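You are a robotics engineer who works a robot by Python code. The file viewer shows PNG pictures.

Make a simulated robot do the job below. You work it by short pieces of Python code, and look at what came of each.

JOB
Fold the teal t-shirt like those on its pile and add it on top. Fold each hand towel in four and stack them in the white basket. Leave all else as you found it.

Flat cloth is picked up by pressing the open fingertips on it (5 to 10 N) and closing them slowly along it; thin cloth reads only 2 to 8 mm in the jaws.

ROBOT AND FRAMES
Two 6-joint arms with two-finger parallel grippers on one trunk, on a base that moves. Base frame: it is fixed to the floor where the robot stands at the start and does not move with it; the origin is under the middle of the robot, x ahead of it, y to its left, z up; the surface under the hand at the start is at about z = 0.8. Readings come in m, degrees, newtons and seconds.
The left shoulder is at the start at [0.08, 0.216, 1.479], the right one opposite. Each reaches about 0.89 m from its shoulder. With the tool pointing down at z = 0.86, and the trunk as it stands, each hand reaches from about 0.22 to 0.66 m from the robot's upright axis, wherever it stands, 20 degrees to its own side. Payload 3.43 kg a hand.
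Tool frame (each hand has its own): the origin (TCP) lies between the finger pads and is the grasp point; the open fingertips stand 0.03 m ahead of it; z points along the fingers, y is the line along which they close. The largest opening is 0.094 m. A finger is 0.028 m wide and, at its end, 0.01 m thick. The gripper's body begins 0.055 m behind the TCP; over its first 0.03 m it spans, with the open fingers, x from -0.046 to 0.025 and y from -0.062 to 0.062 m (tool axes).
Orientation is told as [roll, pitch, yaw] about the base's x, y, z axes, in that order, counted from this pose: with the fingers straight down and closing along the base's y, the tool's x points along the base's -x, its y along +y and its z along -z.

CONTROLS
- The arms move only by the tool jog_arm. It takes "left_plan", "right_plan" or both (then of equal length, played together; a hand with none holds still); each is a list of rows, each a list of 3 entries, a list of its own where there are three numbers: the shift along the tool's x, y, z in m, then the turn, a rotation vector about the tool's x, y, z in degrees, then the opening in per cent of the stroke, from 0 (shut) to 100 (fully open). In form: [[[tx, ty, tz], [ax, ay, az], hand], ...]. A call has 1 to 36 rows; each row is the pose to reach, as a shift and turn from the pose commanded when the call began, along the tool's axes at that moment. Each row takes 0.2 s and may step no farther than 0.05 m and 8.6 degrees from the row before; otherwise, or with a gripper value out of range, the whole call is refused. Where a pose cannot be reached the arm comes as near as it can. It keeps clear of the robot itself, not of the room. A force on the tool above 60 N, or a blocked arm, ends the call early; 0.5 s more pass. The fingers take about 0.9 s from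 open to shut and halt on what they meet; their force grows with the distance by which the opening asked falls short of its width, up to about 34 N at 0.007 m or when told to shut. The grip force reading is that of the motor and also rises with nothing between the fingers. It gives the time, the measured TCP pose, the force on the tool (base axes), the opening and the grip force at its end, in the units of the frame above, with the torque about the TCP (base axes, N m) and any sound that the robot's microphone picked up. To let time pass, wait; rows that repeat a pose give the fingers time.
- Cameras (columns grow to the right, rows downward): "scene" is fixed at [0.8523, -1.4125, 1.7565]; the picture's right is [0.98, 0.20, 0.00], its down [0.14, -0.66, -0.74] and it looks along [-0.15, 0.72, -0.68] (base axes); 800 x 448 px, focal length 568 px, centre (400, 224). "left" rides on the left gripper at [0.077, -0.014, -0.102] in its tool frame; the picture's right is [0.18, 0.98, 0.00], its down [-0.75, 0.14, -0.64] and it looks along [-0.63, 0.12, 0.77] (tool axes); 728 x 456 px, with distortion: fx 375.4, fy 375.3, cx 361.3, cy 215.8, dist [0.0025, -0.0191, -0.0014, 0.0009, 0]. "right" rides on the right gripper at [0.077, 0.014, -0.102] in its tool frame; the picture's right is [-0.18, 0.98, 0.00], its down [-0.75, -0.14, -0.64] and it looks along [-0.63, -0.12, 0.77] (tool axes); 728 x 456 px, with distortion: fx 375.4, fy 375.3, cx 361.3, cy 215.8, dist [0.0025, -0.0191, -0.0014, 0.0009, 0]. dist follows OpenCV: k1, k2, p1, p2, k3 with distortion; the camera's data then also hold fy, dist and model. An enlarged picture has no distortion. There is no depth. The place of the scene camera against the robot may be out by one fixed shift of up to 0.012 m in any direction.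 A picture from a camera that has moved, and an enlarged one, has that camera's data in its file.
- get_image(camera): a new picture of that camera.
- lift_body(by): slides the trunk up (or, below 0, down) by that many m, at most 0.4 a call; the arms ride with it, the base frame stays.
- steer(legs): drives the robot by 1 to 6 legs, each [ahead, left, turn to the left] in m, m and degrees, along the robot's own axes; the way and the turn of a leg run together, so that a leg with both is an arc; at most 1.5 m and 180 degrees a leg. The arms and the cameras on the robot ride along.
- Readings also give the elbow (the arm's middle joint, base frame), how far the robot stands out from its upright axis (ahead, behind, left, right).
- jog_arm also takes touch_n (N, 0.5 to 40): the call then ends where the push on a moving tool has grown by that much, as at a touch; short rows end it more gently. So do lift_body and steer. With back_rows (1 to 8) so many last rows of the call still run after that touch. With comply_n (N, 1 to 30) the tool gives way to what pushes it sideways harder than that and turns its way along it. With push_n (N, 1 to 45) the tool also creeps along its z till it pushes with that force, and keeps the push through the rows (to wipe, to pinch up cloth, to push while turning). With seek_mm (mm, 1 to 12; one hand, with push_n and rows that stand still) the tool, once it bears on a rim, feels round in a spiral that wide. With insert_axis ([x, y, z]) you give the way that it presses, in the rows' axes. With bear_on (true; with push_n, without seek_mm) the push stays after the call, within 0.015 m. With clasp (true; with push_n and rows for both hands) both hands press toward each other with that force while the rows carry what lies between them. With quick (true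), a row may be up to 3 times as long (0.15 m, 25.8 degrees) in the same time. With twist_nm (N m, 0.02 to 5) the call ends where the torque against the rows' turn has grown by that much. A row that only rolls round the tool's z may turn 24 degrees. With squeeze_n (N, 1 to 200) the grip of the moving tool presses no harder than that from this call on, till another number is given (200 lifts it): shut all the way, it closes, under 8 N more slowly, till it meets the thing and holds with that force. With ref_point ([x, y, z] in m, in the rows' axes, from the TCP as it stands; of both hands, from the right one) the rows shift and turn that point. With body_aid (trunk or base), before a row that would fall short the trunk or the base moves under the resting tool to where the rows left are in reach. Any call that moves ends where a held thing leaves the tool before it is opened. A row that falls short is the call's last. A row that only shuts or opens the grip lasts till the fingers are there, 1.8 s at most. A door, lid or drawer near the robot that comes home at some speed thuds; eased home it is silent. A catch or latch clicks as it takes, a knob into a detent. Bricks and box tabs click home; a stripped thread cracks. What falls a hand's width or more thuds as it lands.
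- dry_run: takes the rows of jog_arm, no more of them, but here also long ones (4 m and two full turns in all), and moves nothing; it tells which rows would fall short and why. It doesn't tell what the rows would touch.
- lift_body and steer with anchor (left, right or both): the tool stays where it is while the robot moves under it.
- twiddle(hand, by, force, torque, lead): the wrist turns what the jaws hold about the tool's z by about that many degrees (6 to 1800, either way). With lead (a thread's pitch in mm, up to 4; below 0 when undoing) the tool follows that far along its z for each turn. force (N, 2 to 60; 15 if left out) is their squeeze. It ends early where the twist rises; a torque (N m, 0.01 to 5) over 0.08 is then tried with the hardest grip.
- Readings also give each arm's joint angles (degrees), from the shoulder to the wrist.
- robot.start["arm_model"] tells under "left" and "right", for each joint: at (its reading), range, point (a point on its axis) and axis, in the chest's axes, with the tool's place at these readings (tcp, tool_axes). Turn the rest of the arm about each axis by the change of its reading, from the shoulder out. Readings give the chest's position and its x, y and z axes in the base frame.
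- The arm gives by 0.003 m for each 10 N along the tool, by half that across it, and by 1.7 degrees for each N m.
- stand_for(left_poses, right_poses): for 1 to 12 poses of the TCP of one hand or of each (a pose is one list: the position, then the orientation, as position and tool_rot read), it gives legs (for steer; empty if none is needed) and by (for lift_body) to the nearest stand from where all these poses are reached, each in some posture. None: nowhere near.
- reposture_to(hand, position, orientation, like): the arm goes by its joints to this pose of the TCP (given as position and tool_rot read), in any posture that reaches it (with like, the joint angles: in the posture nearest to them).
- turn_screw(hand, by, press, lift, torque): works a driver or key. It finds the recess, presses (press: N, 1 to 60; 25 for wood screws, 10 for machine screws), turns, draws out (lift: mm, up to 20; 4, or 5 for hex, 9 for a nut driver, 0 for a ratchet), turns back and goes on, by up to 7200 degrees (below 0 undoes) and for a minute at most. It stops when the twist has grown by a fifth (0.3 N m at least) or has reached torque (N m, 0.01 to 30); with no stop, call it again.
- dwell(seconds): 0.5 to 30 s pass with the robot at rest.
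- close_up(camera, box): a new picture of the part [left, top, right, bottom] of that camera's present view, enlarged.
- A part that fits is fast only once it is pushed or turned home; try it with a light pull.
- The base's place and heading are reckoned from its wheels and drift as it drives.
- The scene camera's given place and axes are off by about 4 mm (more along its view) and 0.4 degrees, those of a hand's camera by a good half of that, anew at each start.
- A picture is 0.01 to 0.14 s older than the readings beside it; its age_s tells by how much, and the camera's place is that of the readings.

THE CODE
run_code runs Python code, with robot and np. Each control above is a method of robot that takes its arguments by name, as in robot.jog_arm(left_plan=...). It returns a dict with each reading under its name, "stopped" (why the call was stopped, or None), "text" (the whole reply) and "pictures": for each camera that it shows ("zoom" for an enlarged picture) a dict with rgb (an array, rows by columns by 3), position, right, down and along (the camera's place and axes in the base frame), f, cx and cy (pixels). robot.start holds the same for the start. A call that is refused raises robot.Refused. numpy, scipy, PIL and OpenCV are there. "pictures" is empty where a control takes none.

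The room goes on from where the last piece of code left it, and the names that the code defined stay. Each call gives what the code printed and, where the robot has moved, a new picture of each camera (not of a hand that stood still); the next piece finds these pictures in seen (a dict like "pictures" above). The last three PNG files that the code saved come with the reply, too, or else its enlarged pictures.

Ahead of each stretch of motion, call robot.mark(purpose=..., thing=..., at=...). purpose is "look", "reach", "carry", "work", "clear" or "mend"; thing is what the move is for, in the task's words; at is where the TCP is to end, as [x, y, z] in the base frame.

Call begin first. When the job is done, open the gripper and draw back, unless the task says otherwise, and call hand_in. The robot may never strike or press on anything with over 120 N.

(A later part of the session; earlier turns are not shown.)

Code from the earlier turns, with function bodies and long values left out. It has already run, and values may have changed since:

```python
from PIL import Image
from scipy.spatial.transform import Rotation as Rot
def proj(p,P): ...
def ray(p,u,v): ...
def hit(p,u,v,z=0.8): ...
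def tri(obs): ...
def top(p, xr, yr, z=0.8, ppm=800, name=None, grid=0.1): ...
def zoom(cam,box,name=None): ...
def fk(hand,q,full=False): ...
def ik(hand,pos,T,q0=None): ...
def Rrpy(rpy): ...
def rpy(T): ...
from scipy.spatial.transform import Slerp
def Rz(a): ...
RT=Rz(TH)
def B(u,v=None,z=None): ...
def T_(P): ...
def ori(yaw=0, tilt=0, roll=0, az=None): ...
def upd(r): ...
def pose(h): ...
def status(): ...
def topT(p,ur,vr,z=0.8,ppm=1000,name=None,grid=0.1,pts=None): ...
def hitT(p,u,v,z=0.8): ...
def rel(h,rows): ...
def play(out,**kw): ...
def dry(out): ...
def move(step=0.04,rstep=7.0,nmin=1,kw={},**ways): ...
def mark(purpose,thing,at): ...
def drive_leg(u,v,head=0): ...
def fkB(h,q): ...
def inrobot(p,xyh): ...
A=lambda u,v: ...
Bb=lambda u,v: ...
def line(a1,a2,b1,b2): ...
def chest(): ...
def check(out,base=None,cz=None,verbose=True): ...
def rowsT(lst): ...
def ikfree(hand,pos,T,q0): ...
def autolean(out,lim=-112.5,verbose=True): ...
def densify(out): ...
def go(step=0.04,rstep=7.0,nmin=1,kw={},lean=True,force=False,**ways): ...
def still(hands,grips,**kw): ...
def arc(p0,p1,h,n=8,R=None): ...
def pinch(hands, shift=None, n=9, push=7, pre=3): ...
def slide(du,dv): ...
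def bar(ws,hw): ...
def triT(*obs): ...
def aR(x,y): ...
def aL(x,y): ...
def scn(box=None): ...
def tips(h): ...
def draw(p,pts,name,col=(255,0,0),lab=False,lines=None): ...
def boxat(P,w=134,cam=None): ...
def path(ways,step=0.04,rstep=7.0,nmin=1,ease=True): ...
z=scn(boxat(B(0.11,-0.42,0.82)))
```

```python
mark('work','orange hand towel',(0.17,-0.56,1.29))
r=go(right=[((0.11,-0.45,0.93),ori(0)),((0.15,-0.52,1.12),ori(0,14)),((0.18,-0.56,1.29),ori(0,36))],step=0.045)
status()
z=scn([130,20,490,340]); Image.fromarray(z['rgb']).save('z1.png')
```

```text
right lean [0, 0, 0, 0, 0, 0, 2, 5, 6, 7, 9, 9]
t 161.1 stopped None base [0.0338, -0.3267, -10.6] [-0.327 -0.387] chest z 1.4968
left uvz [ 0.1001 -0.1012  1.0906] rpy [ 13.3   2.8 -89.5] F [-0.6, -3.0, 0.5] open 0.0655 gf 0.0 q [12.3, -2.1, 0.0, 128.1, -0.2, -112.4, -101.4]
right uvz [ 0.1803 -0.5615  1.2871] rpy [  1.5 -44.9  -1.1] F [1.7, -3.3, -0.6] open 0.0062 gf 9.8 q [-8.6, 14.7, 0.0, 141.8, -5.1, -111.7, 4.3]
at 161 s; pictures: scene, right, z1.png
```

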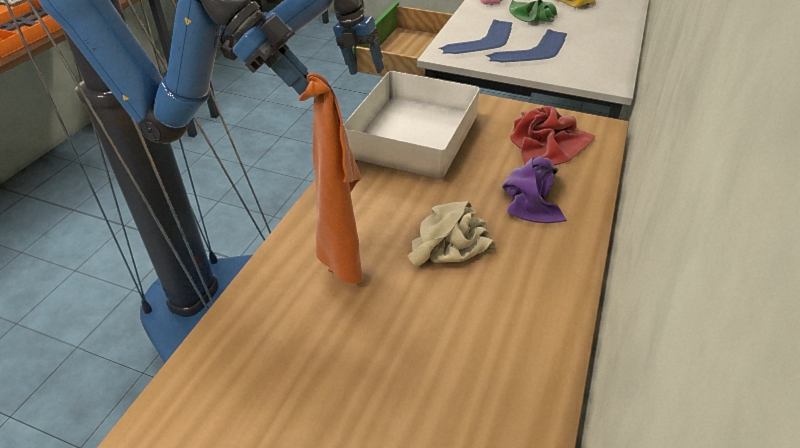

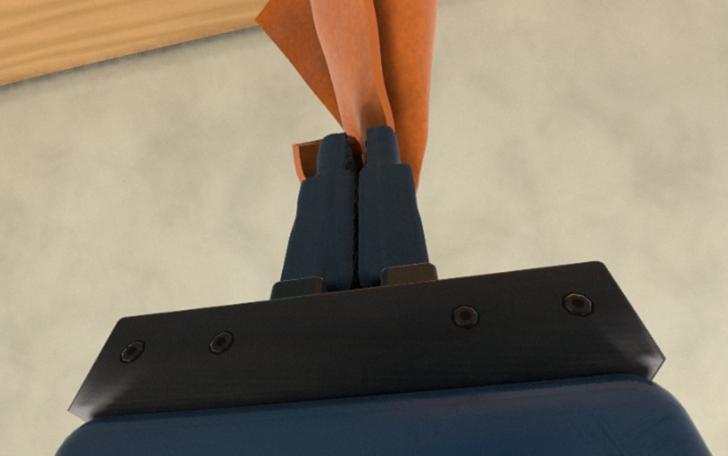

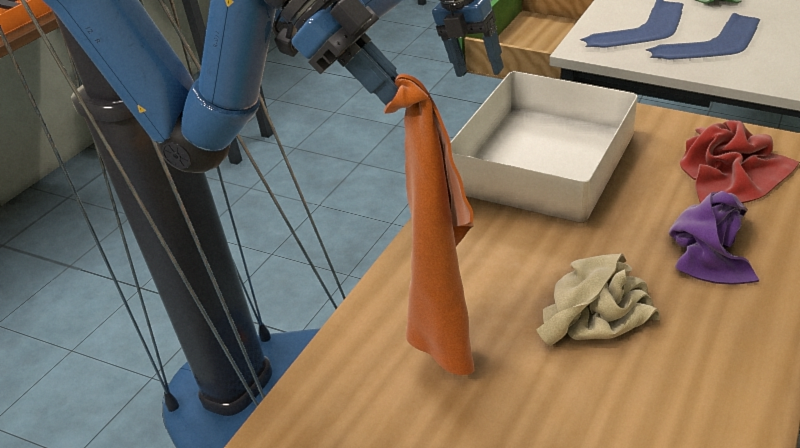

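```python
z1=scn([250,60,430,200]); Image.fromarray(z1['rgb']).save('z1.png')
z2=scn([260,190,420,300]); Image.fromarray(z2['rgb']).save('z2.png')
pl_=robot.get_image(camera='left')['pictures']['left']; Image.fromarray(pl_['rgb']).save('z3.png')
```

```text
at 164 s; pictures: z1.png, z2.png, z3.png
```

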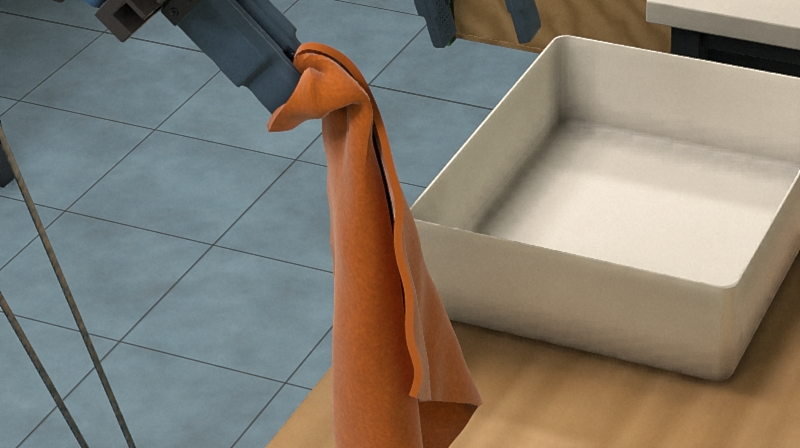

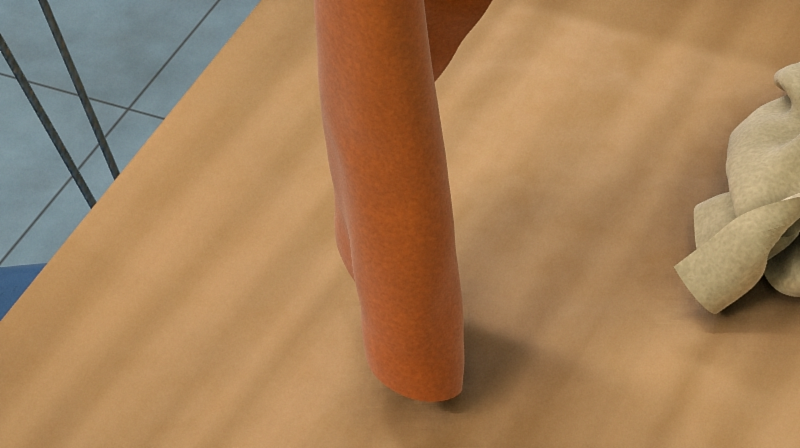

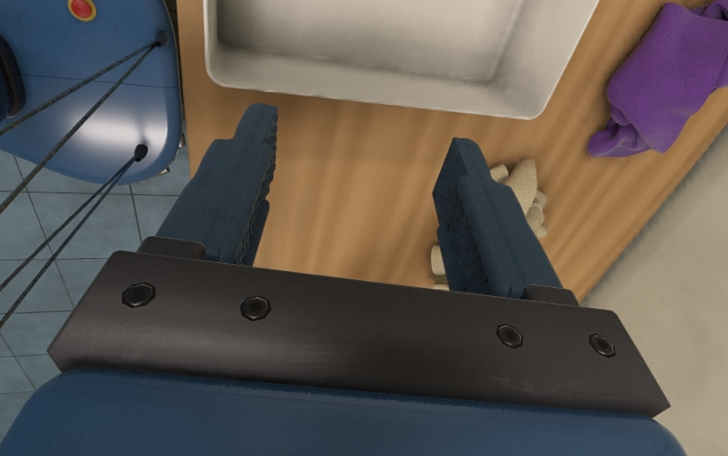

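```python
pr_=robot.get_image(camera='right')['pictures']['right']
print('B',triT((z1,415,398),(pr_,257,22)))
def rollz(R,a): return R@Rot.from_euler('z',a,degrees=True).as_matrix()
Rr=pose('right')[1]
W=dict(right=[((0.18,-0.56,1.30),rollz(Rr,-55)),((0.18,-0.56,1.305),rollz(Rr,-110)),((0.18,-0.56,1.305),rollz(Rr,-165))],
       left=[((0.15,-0.33,1.03),ori(-90,88),65)])
out=path(W,0.04,8); check(out); print(dry(out))
```

```text
B ([0.2926, -0.627, 1.1363], [0.0011, 0.0011])
right err [0, 0, 0, 0, 0, 0, 1, 1, 2, 2, 3, 3, 3, 3, 3, 3, 3, 3, 3, 3, 3, 3] min elbow z 1.16 q [  -9.   17.    0.  143.   -5. -114. -161.]
left err [0, 0, 0, 0, 0, 0, 0, 0, 0, 0, 0, 0, 0, 0, 0, 0, 0, 0, 0, 0, 0, 0] min elbow z 1.13 q [   8.    9.    0.   67.   87.  -96. -103.]
every row is in reach
at 164 s; pictures: scene
```

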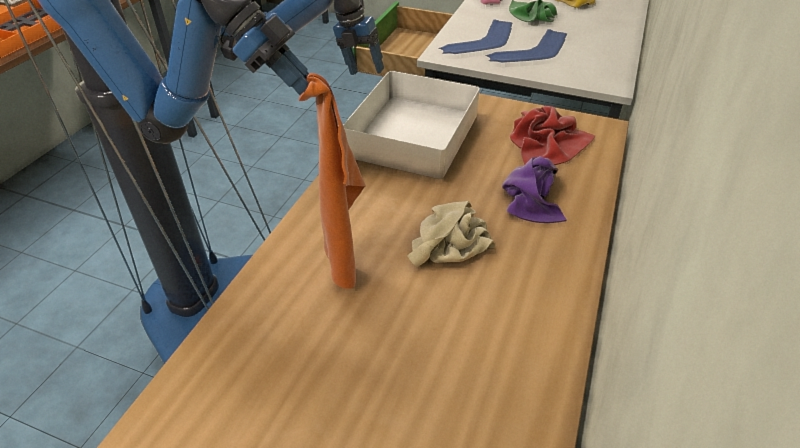

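```python
mark('reach','orange hand towel',(0.15,-0.33,1.03))
W=dict(right=[((0.185,-0.56,1.295),rollz(Rr,-55)),((0.19,-0.56,1.30),rollz(Rr,-110)),((0.19,-0.56,1.30),rollz(Rr,-165))],
       left=[((0.15,-0.33,1.04),ori(-90,88),65)])
r=play(path(W,0.04,8))
r=upd(robot.dwell(seconds=1.5)); status()
z1=scn([230,50,450,300]); Image.fromarray(z1['rgb']).save('z1.png')
```

```text
t 170.8 stopped None base [0.0338, -0.3267, -10.6] [-0.327 -0.387] chest z 1.4968
left uvz [ 0.1498 -0.3301  1.0399] rpy [  3.7 -87.7 -93.9] F [-0.7, 2.0, 2.0] open 0.0626 gf 0.1 q [7.6, 8.6, 0.0, 70.6, 86.4, -96.2, -101.3]
right uvz [ 0.1907 -0.5594  1.2989] rpy [-15.8  42.9 158.5] F [1.9, -0.4, 1.1] open 0.0036 gf 34.0 q [-8.8, 17.7, 0.0, 140.4, -5.3, -113.0, -160.9]
at 171 s; pictures: scene, right, left, z1.png
```

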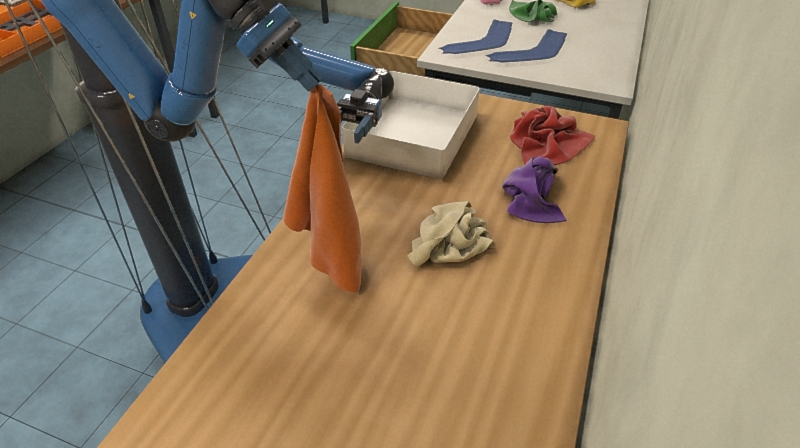

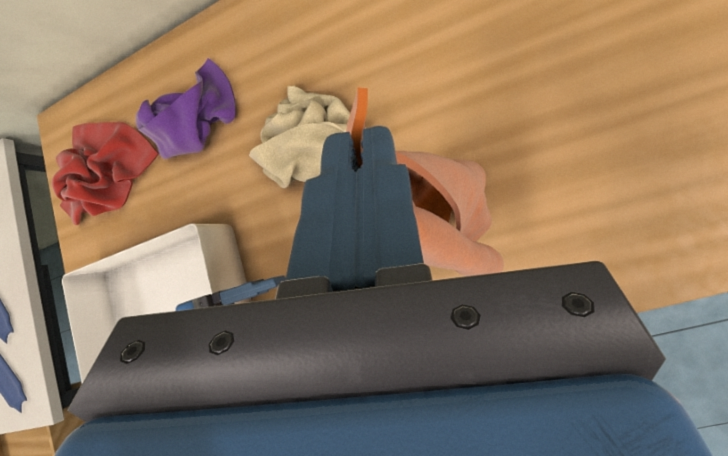

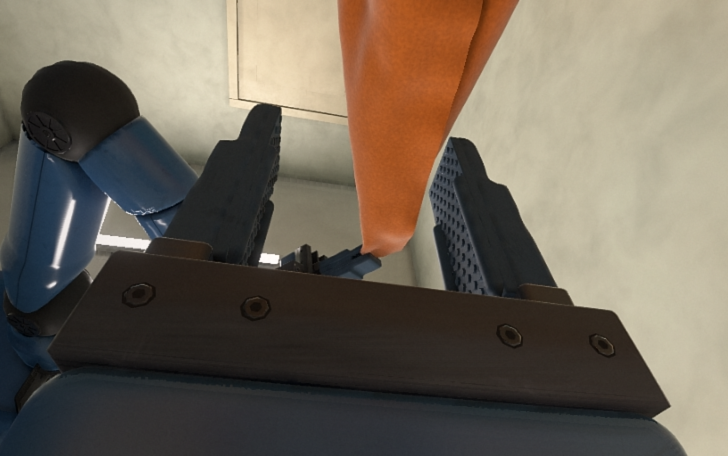

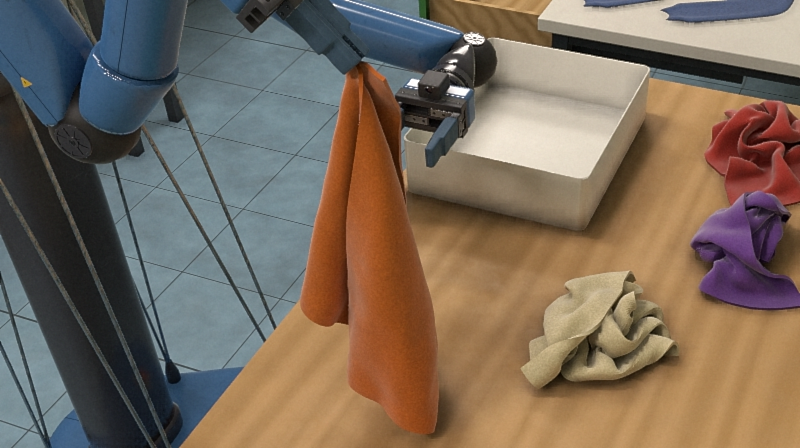

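```python
z1=scn([245,160,385,300]); z2=scn([250,70,400,160]); z3=zoom('right',[330,70,560,290])
Image.fromarray(z1['rgb']).save('z1.png');Image.fromarray(z2['rgb']).save('z2.png');Image.fromarray(z3['rgb']).save('z3.png')
```

```text
at 173 s; pictures: z1.png, z2.png, z3.png
```

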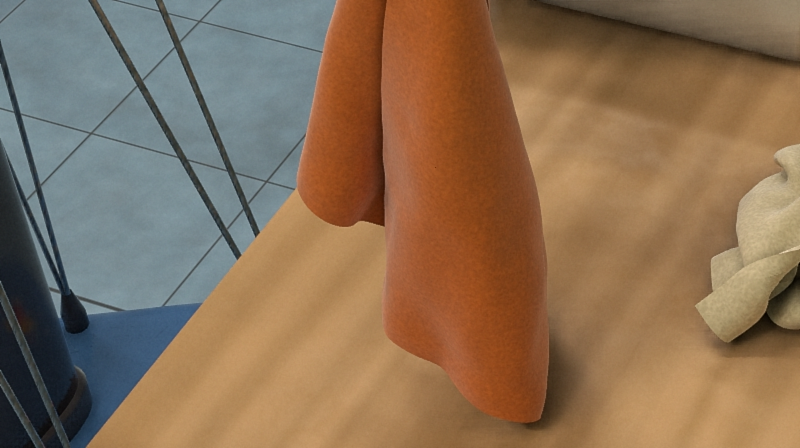

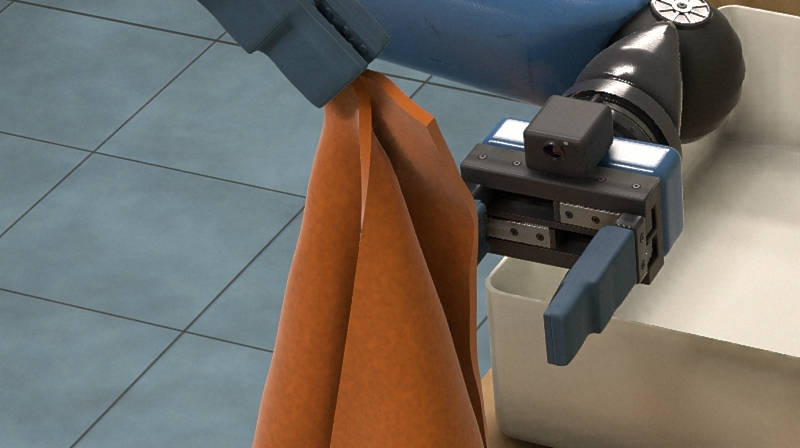

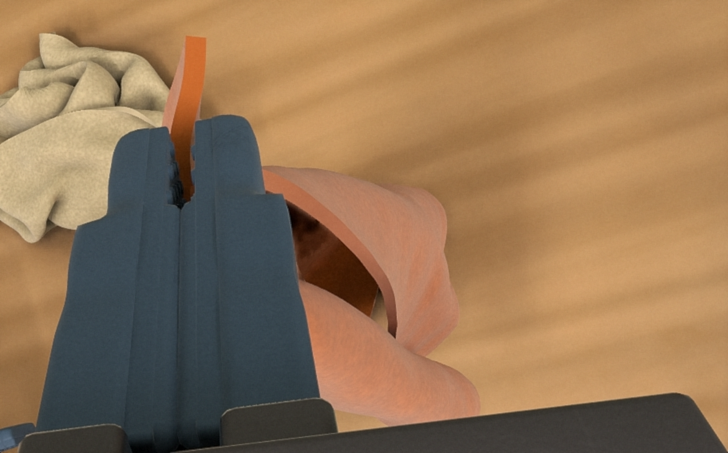

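```python
Rr=pose('right')[1]
W=dict(right=[((0.19,-0.56,1.31),rollz(Rr,70))],left=[((0.14,-0.35,0.965),ori(-90,75),65)])
r=play(path(W,0.03,6))
r=upd(robot.dwell(seconds=1.0)); status()
z1=scn([230,50,450,310]); Image.fromarray(z1['rgb']).save('z1.png')
```

```text
t 177.9 stopped None base [0.0338, -0.3267, -10.6] [-0.327 -0.387] chest z 1.4968
left uvz [ 0.1401 -0.3498  0.965 ] rpy [ -1.  -75.3 -88.9] F [-1.4, -0.5, 2.4] open 0.0626 gf 0.1 q [3.9, 8.5, 0.0, 64.9, 75.1, -88.5, -106.6]
right uvz [ 0.1895 -0.5596  1.31  ] rpy [-45.1   2.6  93.5] F [0.3, -0.8, -0.4] open 0.0036 gf 34.0 q [-8.8, 19.6, 0.0, 140.9, -5.4, -115.5, -91.1]
at 178 s; pictures: scene, right, left, z1.png
```

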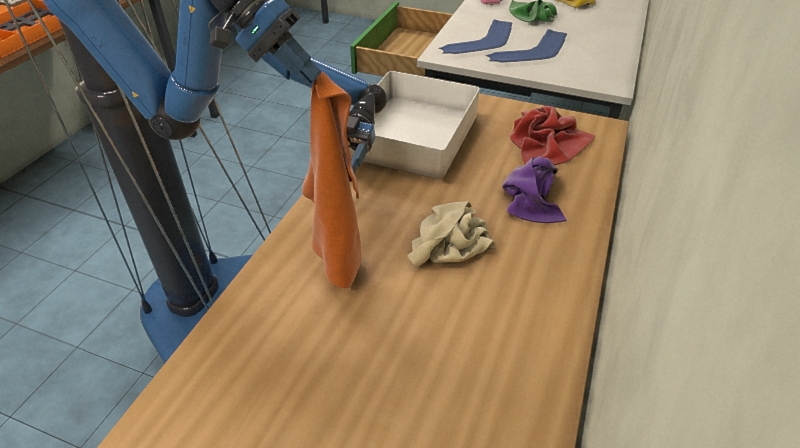

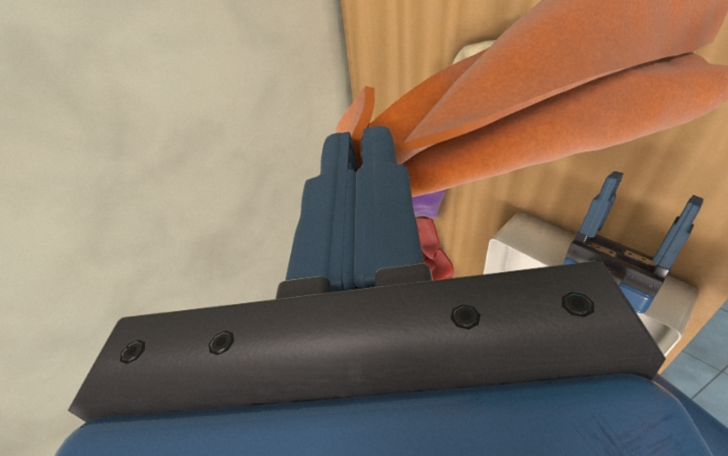

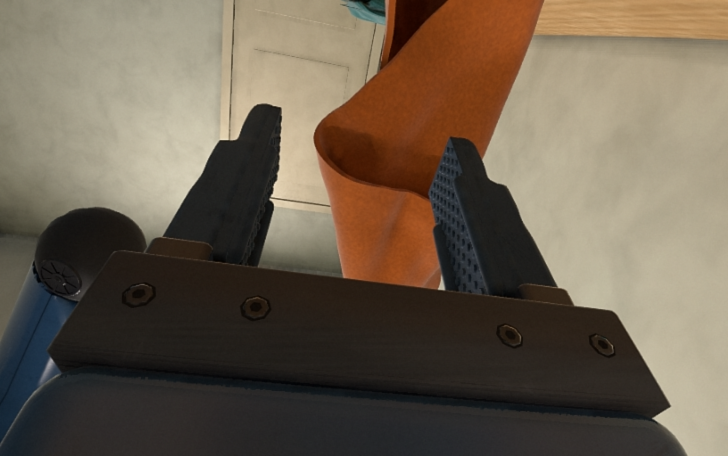

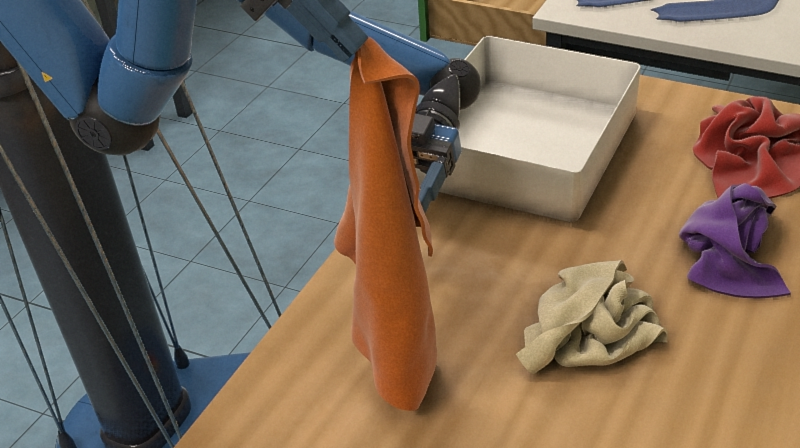

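```python
za=scn([270,205,400,300]); zl=zoom('left',[300,0,500,125]); zr=zoom('right',[540,0,728,118])
Image.fromarray(za['rgb']).save('z1.png');Image.fromarray(zl['rgb']).save('z2.png');Image.fromarray(zr['rgb']).save('z3.png')
```

```text
at 178 s; pictures: z1.png, z2.png, z3.png
```

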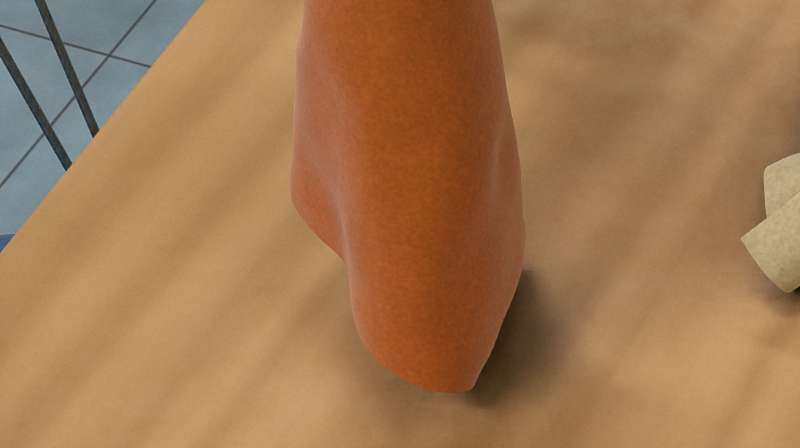

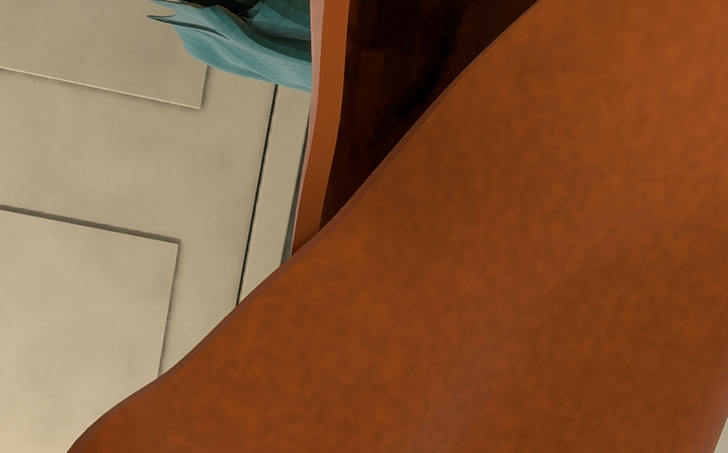

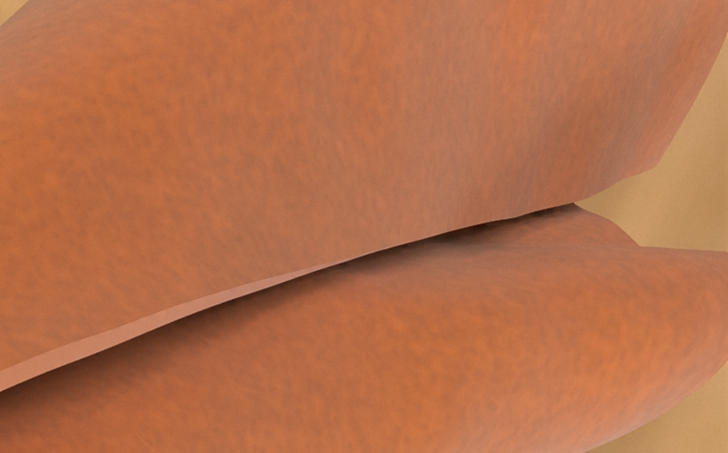

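```python
print('D',triT((za,293,203),(zr,657,168)))
def ray_plane(p,uv,q,uv1,uv2):
    n=np.cross(ray(q,*uv1),ray(q,*uv2)); d=ray(p,*uv)
    return T_(p['position']+d*((q['position']-p['position'])@n)/(d@n))
print('D via edge plane',ray_plane(zr,(657,168),zl,(335,0),(310,230)).round(4),ray_plane(za,(293,203),zl,(335,0),(310,230)).round(4))
print('mid tube bottom',triT((seen['left'],316,135),(seen['scene'] and scn(),303,191)))
print('lowest',hitT(za,472,391,0.805).round(3))
```

```text
D ([0.1431, -0.4953, 0.8176], [0.0199, 0.0199])
D via edge plane [ 0.1517 -0.4957  0.8748] [ 0.156  -0.5485  0.8578]
mid tube bottom ([0.1208, -0.502, 0.9803], [0.0037, 0.0037])
lowest [ 0.263 -0.584  0.805]
at 178 s; pictures: none, as the robot has not moved
```

```python
mark('reach','orange hand towel',(0.152,-0.505,0.895))
r=go(left=[((0.152,-0.435,0.898),ori(-90,70),45)],step=0.03,lean=False)
status()
zl2=zoom('left',[250,0,500,160],'z1.png')
zr2=zoom('right',[540,0,728,118],'z2.png')
```

```text
t 179.4 stopped None base [0.0338, -0.3267, -10.6] [-0.327 -0.387] chest z 1.4968
left uvz [ 0.1522 -0.4347  0.8986] rpy [  0.4 -69.7 -90.6] F [-2.4, -0.7, 2.0] open 0.0415 gf 0.1 q [-9.3, 18.3, 0.0, 40.8, 77.0, -71.5, -117.1]
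right uvz [ 0.1894 -0.5595  1.3101] rpy [-45.1   2.6  93.5] F [0.5, -0.4, -0.4] open 0.0036 gf 33.7 q [-8.8, 19.6, 0.0, 140.9, -5.4, -115.5, -91.1]
at 179 s; pictures: scene, left, z1.png, z2.png
```

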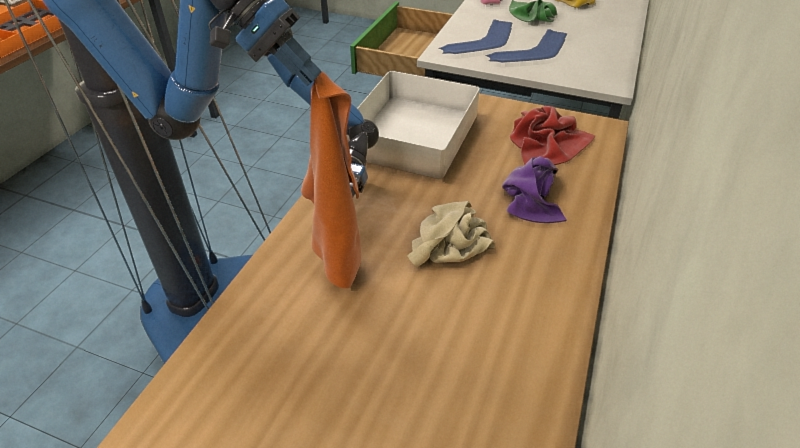

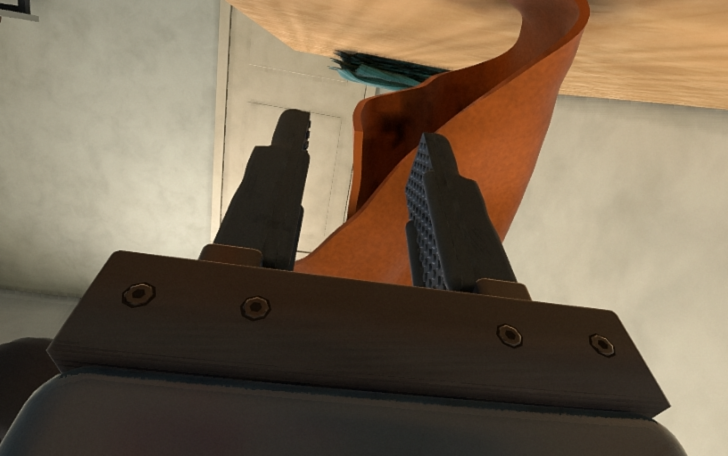

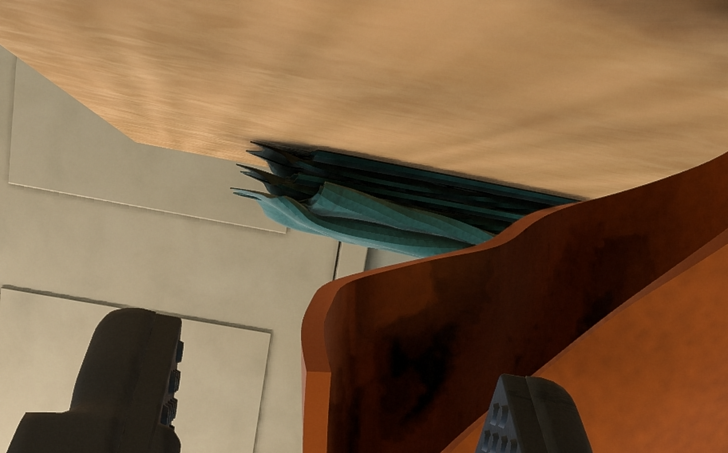

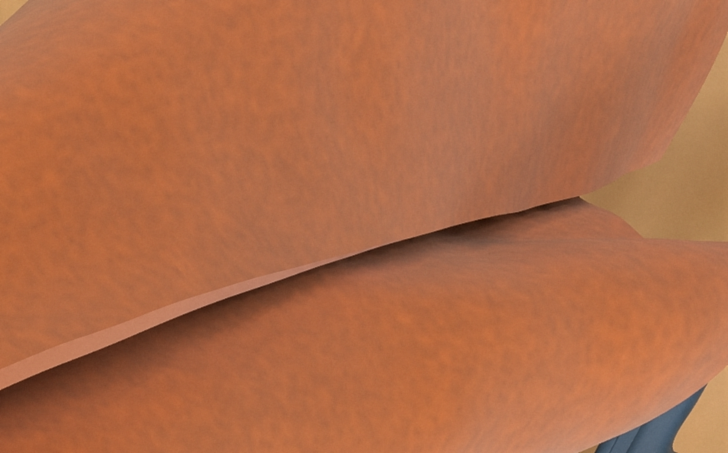

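```python
for uv in [(660,160),(600,190),(575,196)]: print(uv,triT((zl2,316,372),(zr2,*uv)), triT((zl2,325,286),(zr2,*uv)))
print('bend',triT((zl2,325,286),(za,293,203)))
```

```text
(660, 160) ([0.1518, -0.5, 0.8838], [0.0007, 0.0007]) ([0.1518, -0.496, 0.8694], [0.0005, 0.0005])
(600, 190) ([0.156, -0.492, 0.8835], [0.0042, 0.0042]) ([0.1561, -0.4879, 0.8697], [0.0054, 0.0054])
(575, 196) ([0.1582, -0.4902, 0.8837], [0.0065, 0.0065]) ([0.1584, -0.4861, 0.8699], [0.0078, 0.0078])
bend ([0.1587, -0.5576, 0.8701], [0.0038, 0.0038])
at 179 s; pictures: none, as the robot has not moved
```

```python
r=go(left=[((0.152,-0.480,0.901),ori(-90,70),38),((0.153,-0.505,0.901),None,36)],step=0.025,lean=False)
r=still(['left'],[0]); status()
```

```text
t 181.4 stopped None base [0.0338, -0.3267, -10.6] [-0.327 -0.387] chest z 1.4968
left uvz [ 0.1519 -0.5053  0.901 ] rpy [  0.4 -70.1 -90.2] F [0.3, -1.4, 3.0] open 0.0026 gf 34.1 q [-18.8, 22.8, 0.0, 33.8, 83.1, -62.9, -118.4]
right uvz [ 0.1895 -0.5596  1.31  ] rpy [-45.1   2.6  93.5] F [0.4, -0.7, -0.3] open 0.0036 gf 34.0 q [-8.8, 19.6, 0.0, 140.9, -5.4, -115.5, -91.1]
at 182 s; pictures: scene, left
```

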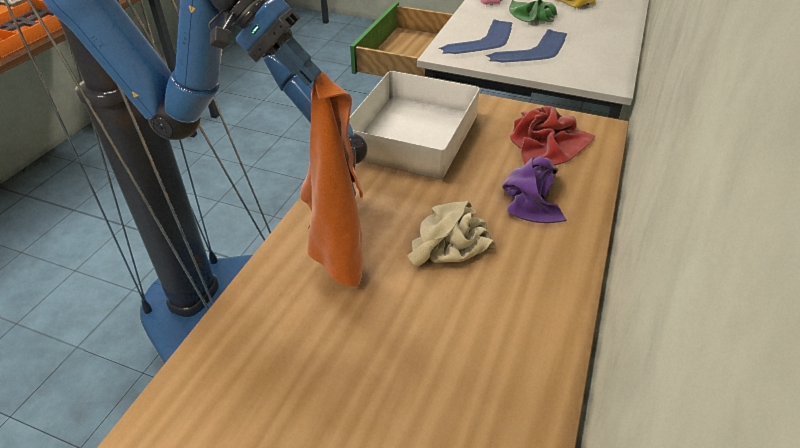

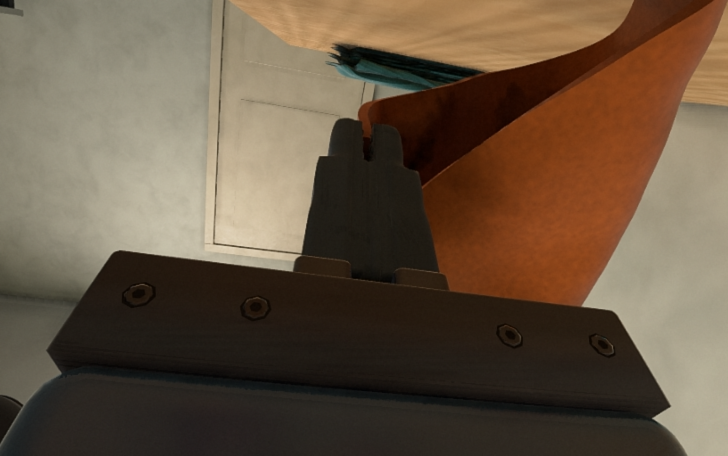

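```python
zoom('left',[300,80,440,170],'z1.png'); zoom('right',[540,0,728,118],'z2.png');
```

```text
at 184 s; pictures: z1.png, z2.png
```

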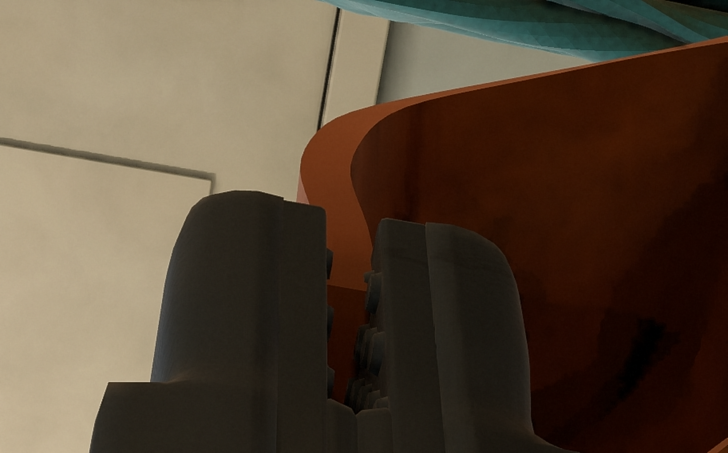

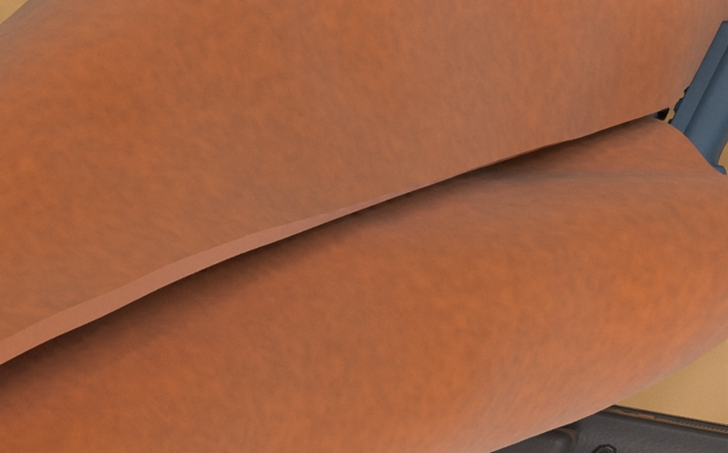

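```python
r=still(['left'],[16])
r=go(left=[((0.149,-0.529,0.896),None,16)],step=0.02,lean=False)
r=still(['left'],[0]); status()
zoom('left',[300,80,440,170],'z1.png');
```

```text
t 186.4 stopped None base [0.0338, -0.3267, -10.6] [-0.327 -0.387] chest z 1.4968
left uvz [ 0.1499 -0.5288  0.8967] rpy [  0.3 -70.1 -90.1] F [-1.7, -0.5, 1.3] open 0.007 gf 28.7 q [-21.9, 26.9, 0.0, 25.5, 87.0, -60.1, -122.9]
right uvz [ 0.1897 -0.5596  1.31  ] rpy [-45.1   2.6  93.5] F [0.5, -0.7, -0.5] open 0.0036 gf 33.8 q [-8.8, 19.6, 0.0, 140.9, -5.4, -115.5, -91.1]
at 187 s; pictures: scene, left, z1.png
```

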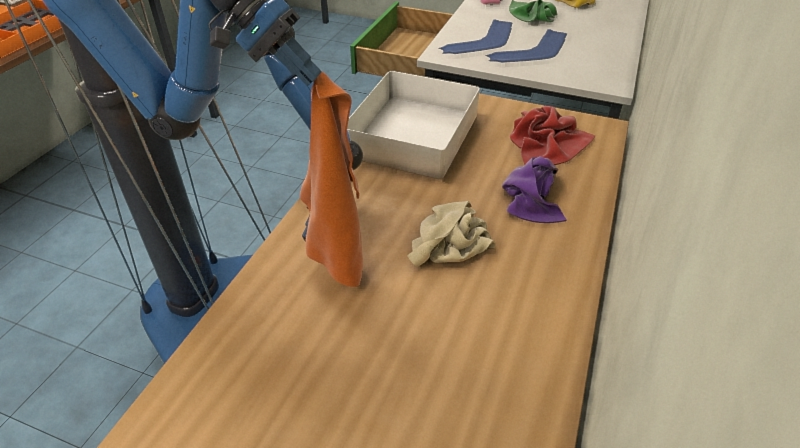

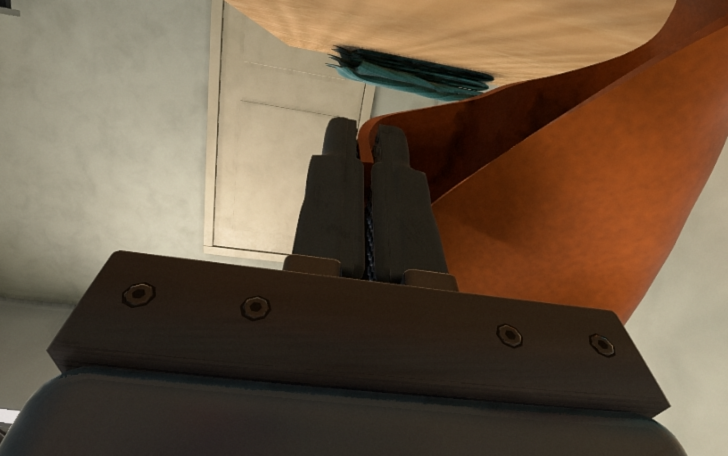

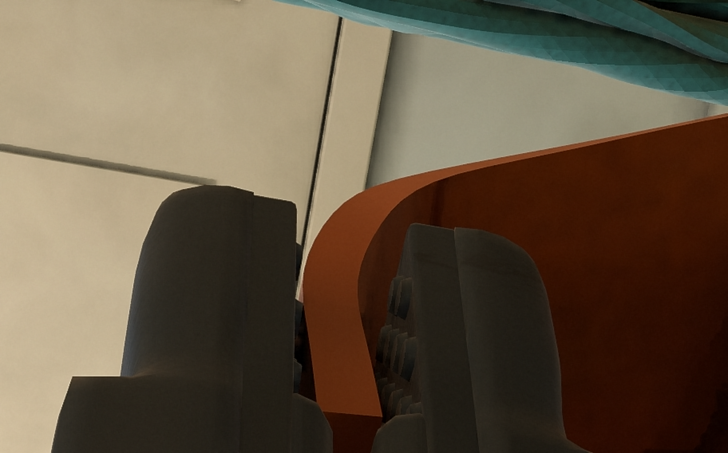

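```python
def slerp(Ra,Rb,f): return Slerp([0,1],Rot.from_matrix(np.array([Ra,Rb])))(f).as_matrix()
def spread(Lf,Rf,RLf,RRf,n=5,shrink=0.03):
    L0=T_(pose('left')[0]);R0_=T_(pose('right')[0]); RL0=pose('left')[1];RR0=pose('right')[1]
    Lf=np.array(Lf,float);Rf=np.array(Rf,float); d0=L0-R0_; d1=Lf-Rf; W=dict(left=[],right=[])
    a=np.arccos(d0@d1/np.linalg.norm(d0)/np.linalg.norm(d1))
    for k in range(1,n+1):
        f=k/n; c=(L0+R0_)/2*(1-f)+(Lf+Rf)/2*f
        d=(np.sin((1-f)*a)*d0/np.linalg.norm(d0)+np.sin(f*a)*d1/np.linalg.norm(d1))/np.sin(a)
        ln=np.linalg.norm(d0)*(1-f)+np.linalg.norm(d1)*f-shrink*np.sin(np.pi*f)
        W['left'].append((c+d*ln/2,slerp(RL0,RLf,f))); W['right'].append((c-d*ln/2,slerp(RR0,RRf,f)))
    return W
mark('work','orange hand towel',(0.15,-0.45,1.17))
W=spread((0.15,-0.445,1.17),(0.15,-0.815,1.175),ori(-90,25,az=0),ori(90,25,az=0))
r=go(step=0.035,**W); status()
z1=scn([170,60,450,330]); Image.fromarray(z1['rgb']).save('z1.png')
```

```text
right lean [3, 4, 5, 6, 6, 6, 6, 5, 5, 3, 2, 2]
t 190.7 stopped None base [0.0338, -0.3267, -10.6] [-0.327 -0.387] chest z 1.4968
left uvz [ 0.1492 -0.4443  1.1691] rpy [ 25.3  -0.5 -90.3] F [0.9, -3.0, 0.6] open 0.007 gf 29.9 q [-40.6, 18.5, 0.0, 114.5, -17.3, -112.2, -58.2]
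right uvz [ 0.1498 -0.8156  1.1746] rpy [-26.6   0.9  90.2] F [-0.1, 1.0, 1.5] open 0.0036 gf 33.6 q [33.3, 14.5, 0.0, 121.6, 15.2, -112.4, -115.9]
at 191 s; pictures: scene, right, left, z1.png
```

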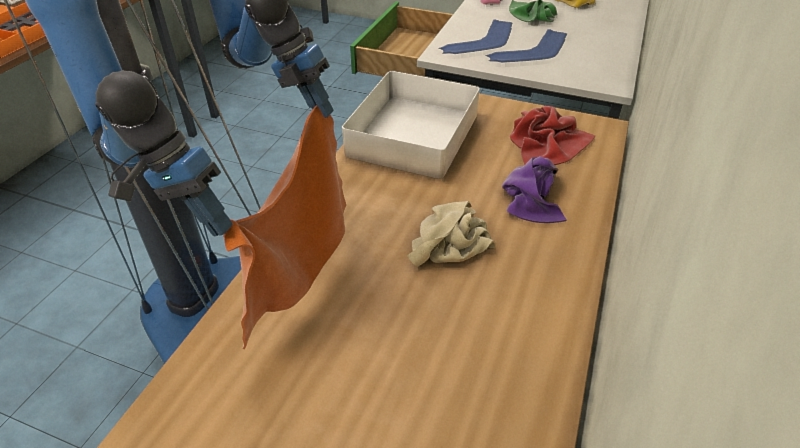

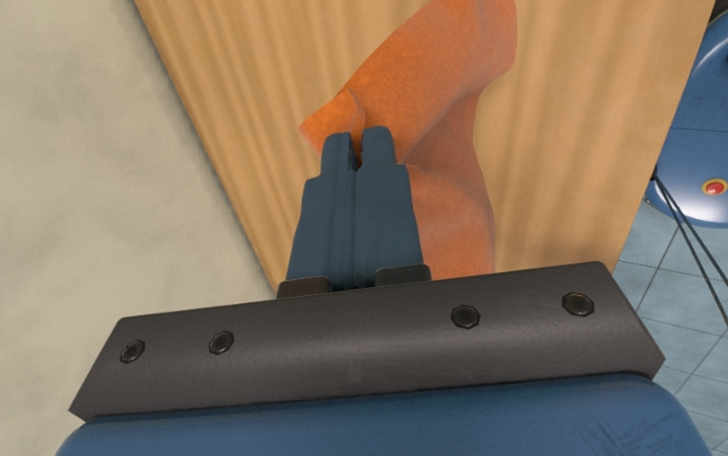

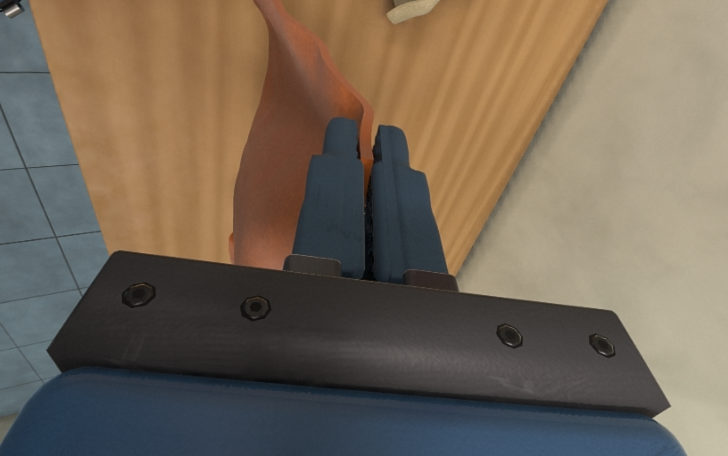

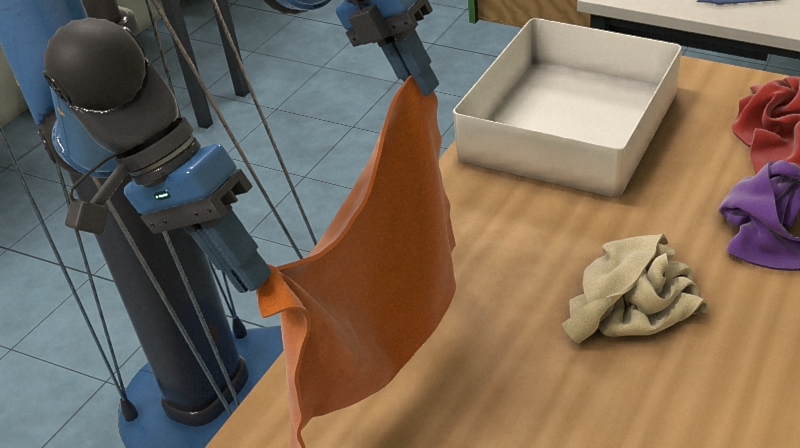

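```python
def hitU(p,uv,u):
    o=T_(p['position']); d=ray(p,*uv)@RT; return o+d*(u-o[0])/d[0]
sc2=scn(); zl=robot.get_image(camera='left')['pictures']['left']
Image.fromarray(sc2['rgb']).save('z1.png')
for u in (0.12,0.15,0.18): print(u,[hitU(sc2,uv,u).round(3).tolist() for uv in [(243,349),(300,303),(346,205),(226,247)]])
```

```text
0.12 [[0.12, -0.797, 0.786], [0.12, -0.581, 0.688], [0.12, -0.308, 0.781], [0.12, -0.764, 1.047]]
0.15 [[0.15, -0.826, 0.839], [0.15, -0.622, 0.746], [0.15, -0.363, 0.835], [0.15, -0.794, 1.086]]
0.18 [[0.18, -0.855, 0.892], [0.18, -0.662, 0.805], [0.18, -0.419, 0.888], [0.18, -0.824, 1.125]]
at 194 s; pictures: z1.png
```

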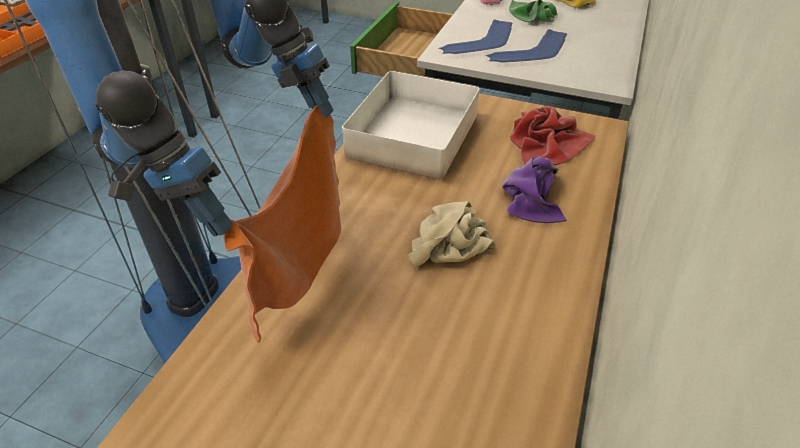

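```python
def pair(ws,vl,vr,yl=-90,yr=90,dr=(0,0,0),dl=(0,0,0)):
    return dict(left=[(np.array((u,vl,z))+dl,ori(yl,t,az=0)) for u,z,t in ws],right=[(np.array((u,vr,z))+dr,ori(yr,t,az=0)) for u,z,t in ws])
mark('work','orange hand towel',(0.25,-0.43,0.975))
W=pair([(0.04,1.145,27),(-0.025,1.095,22),(0.03,1.06,12),(0.15,1.02,4),(0.25,0.975,0)],-0.43,-0.825,dr=(0,0,0.012))
r=go(step=0.028,**W); status()
sc2=scn(); topT(sc2,(-0.05,0.45),(-1.0,-0.3),z=0.804,ppm=1200,name='top.png',grid=0.05);
```

```text
left lean [1, 2, 2, 2, 2, 2, 1, 0, 0, 0, 0, 0, 0, 0, 0, 0, 0, 0, 0]
right lean [1, 2, 3, 3, 3, 3, 2, 1, 1, 0, 0, 0, 0, 0, 0, 0, 0, 0, 0]
DRY: left hand would fall short: row 7 (row 7: the arm would meet the robot's body; short by 0.004 m and 0.0 degrees; another posture of the arm reaches the last pose; with body_aid the robot looks for a place from which the rows are in reach)
Traceback (most recent call last):
  File "code76", line 6, in <module>
    r=go(step=0.028,**W); status()
  File "code12", line 50, in go
    if not force: raise RuntimeError('not in reach')
                  ^^^^^^^^^^^^^^^^^^^^^^^^^^^^^^^^^^
RuntimeError: not in reach
at 195 s; pictures: scene
```

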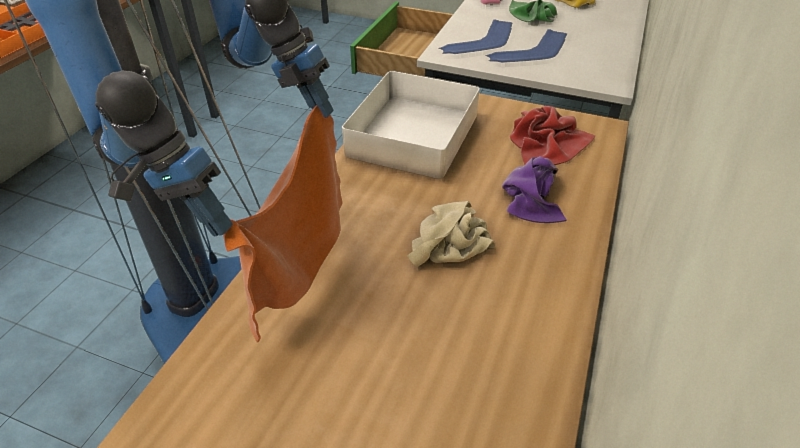

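```python
W=pair([(0.07,1.15,27),(0.012,1.115,22),(0.06,1.07,12),(0.16,1.02,4),(0.25,0.975,0)],-0.43,-0.825,dr=(0,0,0.012))
r=go(step=0.028,**W); status()
sc2=scn(); topT(sc2,(-0.05,0.45),(-1.0,-0.3),z=0.804,ppm=1200,name='top.png',grid=0.05);
```

```text
left lean [0, 1, 1, 2, 3, 2, 1, 0, 0, 0, 0, 0, 0, 0, 0, 0, 0]
right lean [1, 2, 2, 3, 4, 3, 3, 2, 1, 0, 0, 0, 0, 0, 0, 0, 0]
t 199.4 stopped None base [0.0338, -0.3267, -10.6] [-0.327 -0.387] chest z 1.4968
left uvz [ 0.2516 -0.4294  0.9753] rpy [  0.3  -0.1 -89.7] F [-0.4, -1.8, 1.4] open 0.007 gf 29.6 q [-26.6, 35.4, 0.0, 53.7, 0.0, -88.8, -62.2]
right uvz [ 0.2508 -0.8252  0.9873] rpy [-0.1 -0.1 89.9] F [0.5, 0.1, 0.3] open 0.0036 gf 34.4 q [23.1, 33.0, 0.0, 59.9, 0.2, -92.8, -113.9]
at 200 s; pictures: scene, right, left, top.png
```

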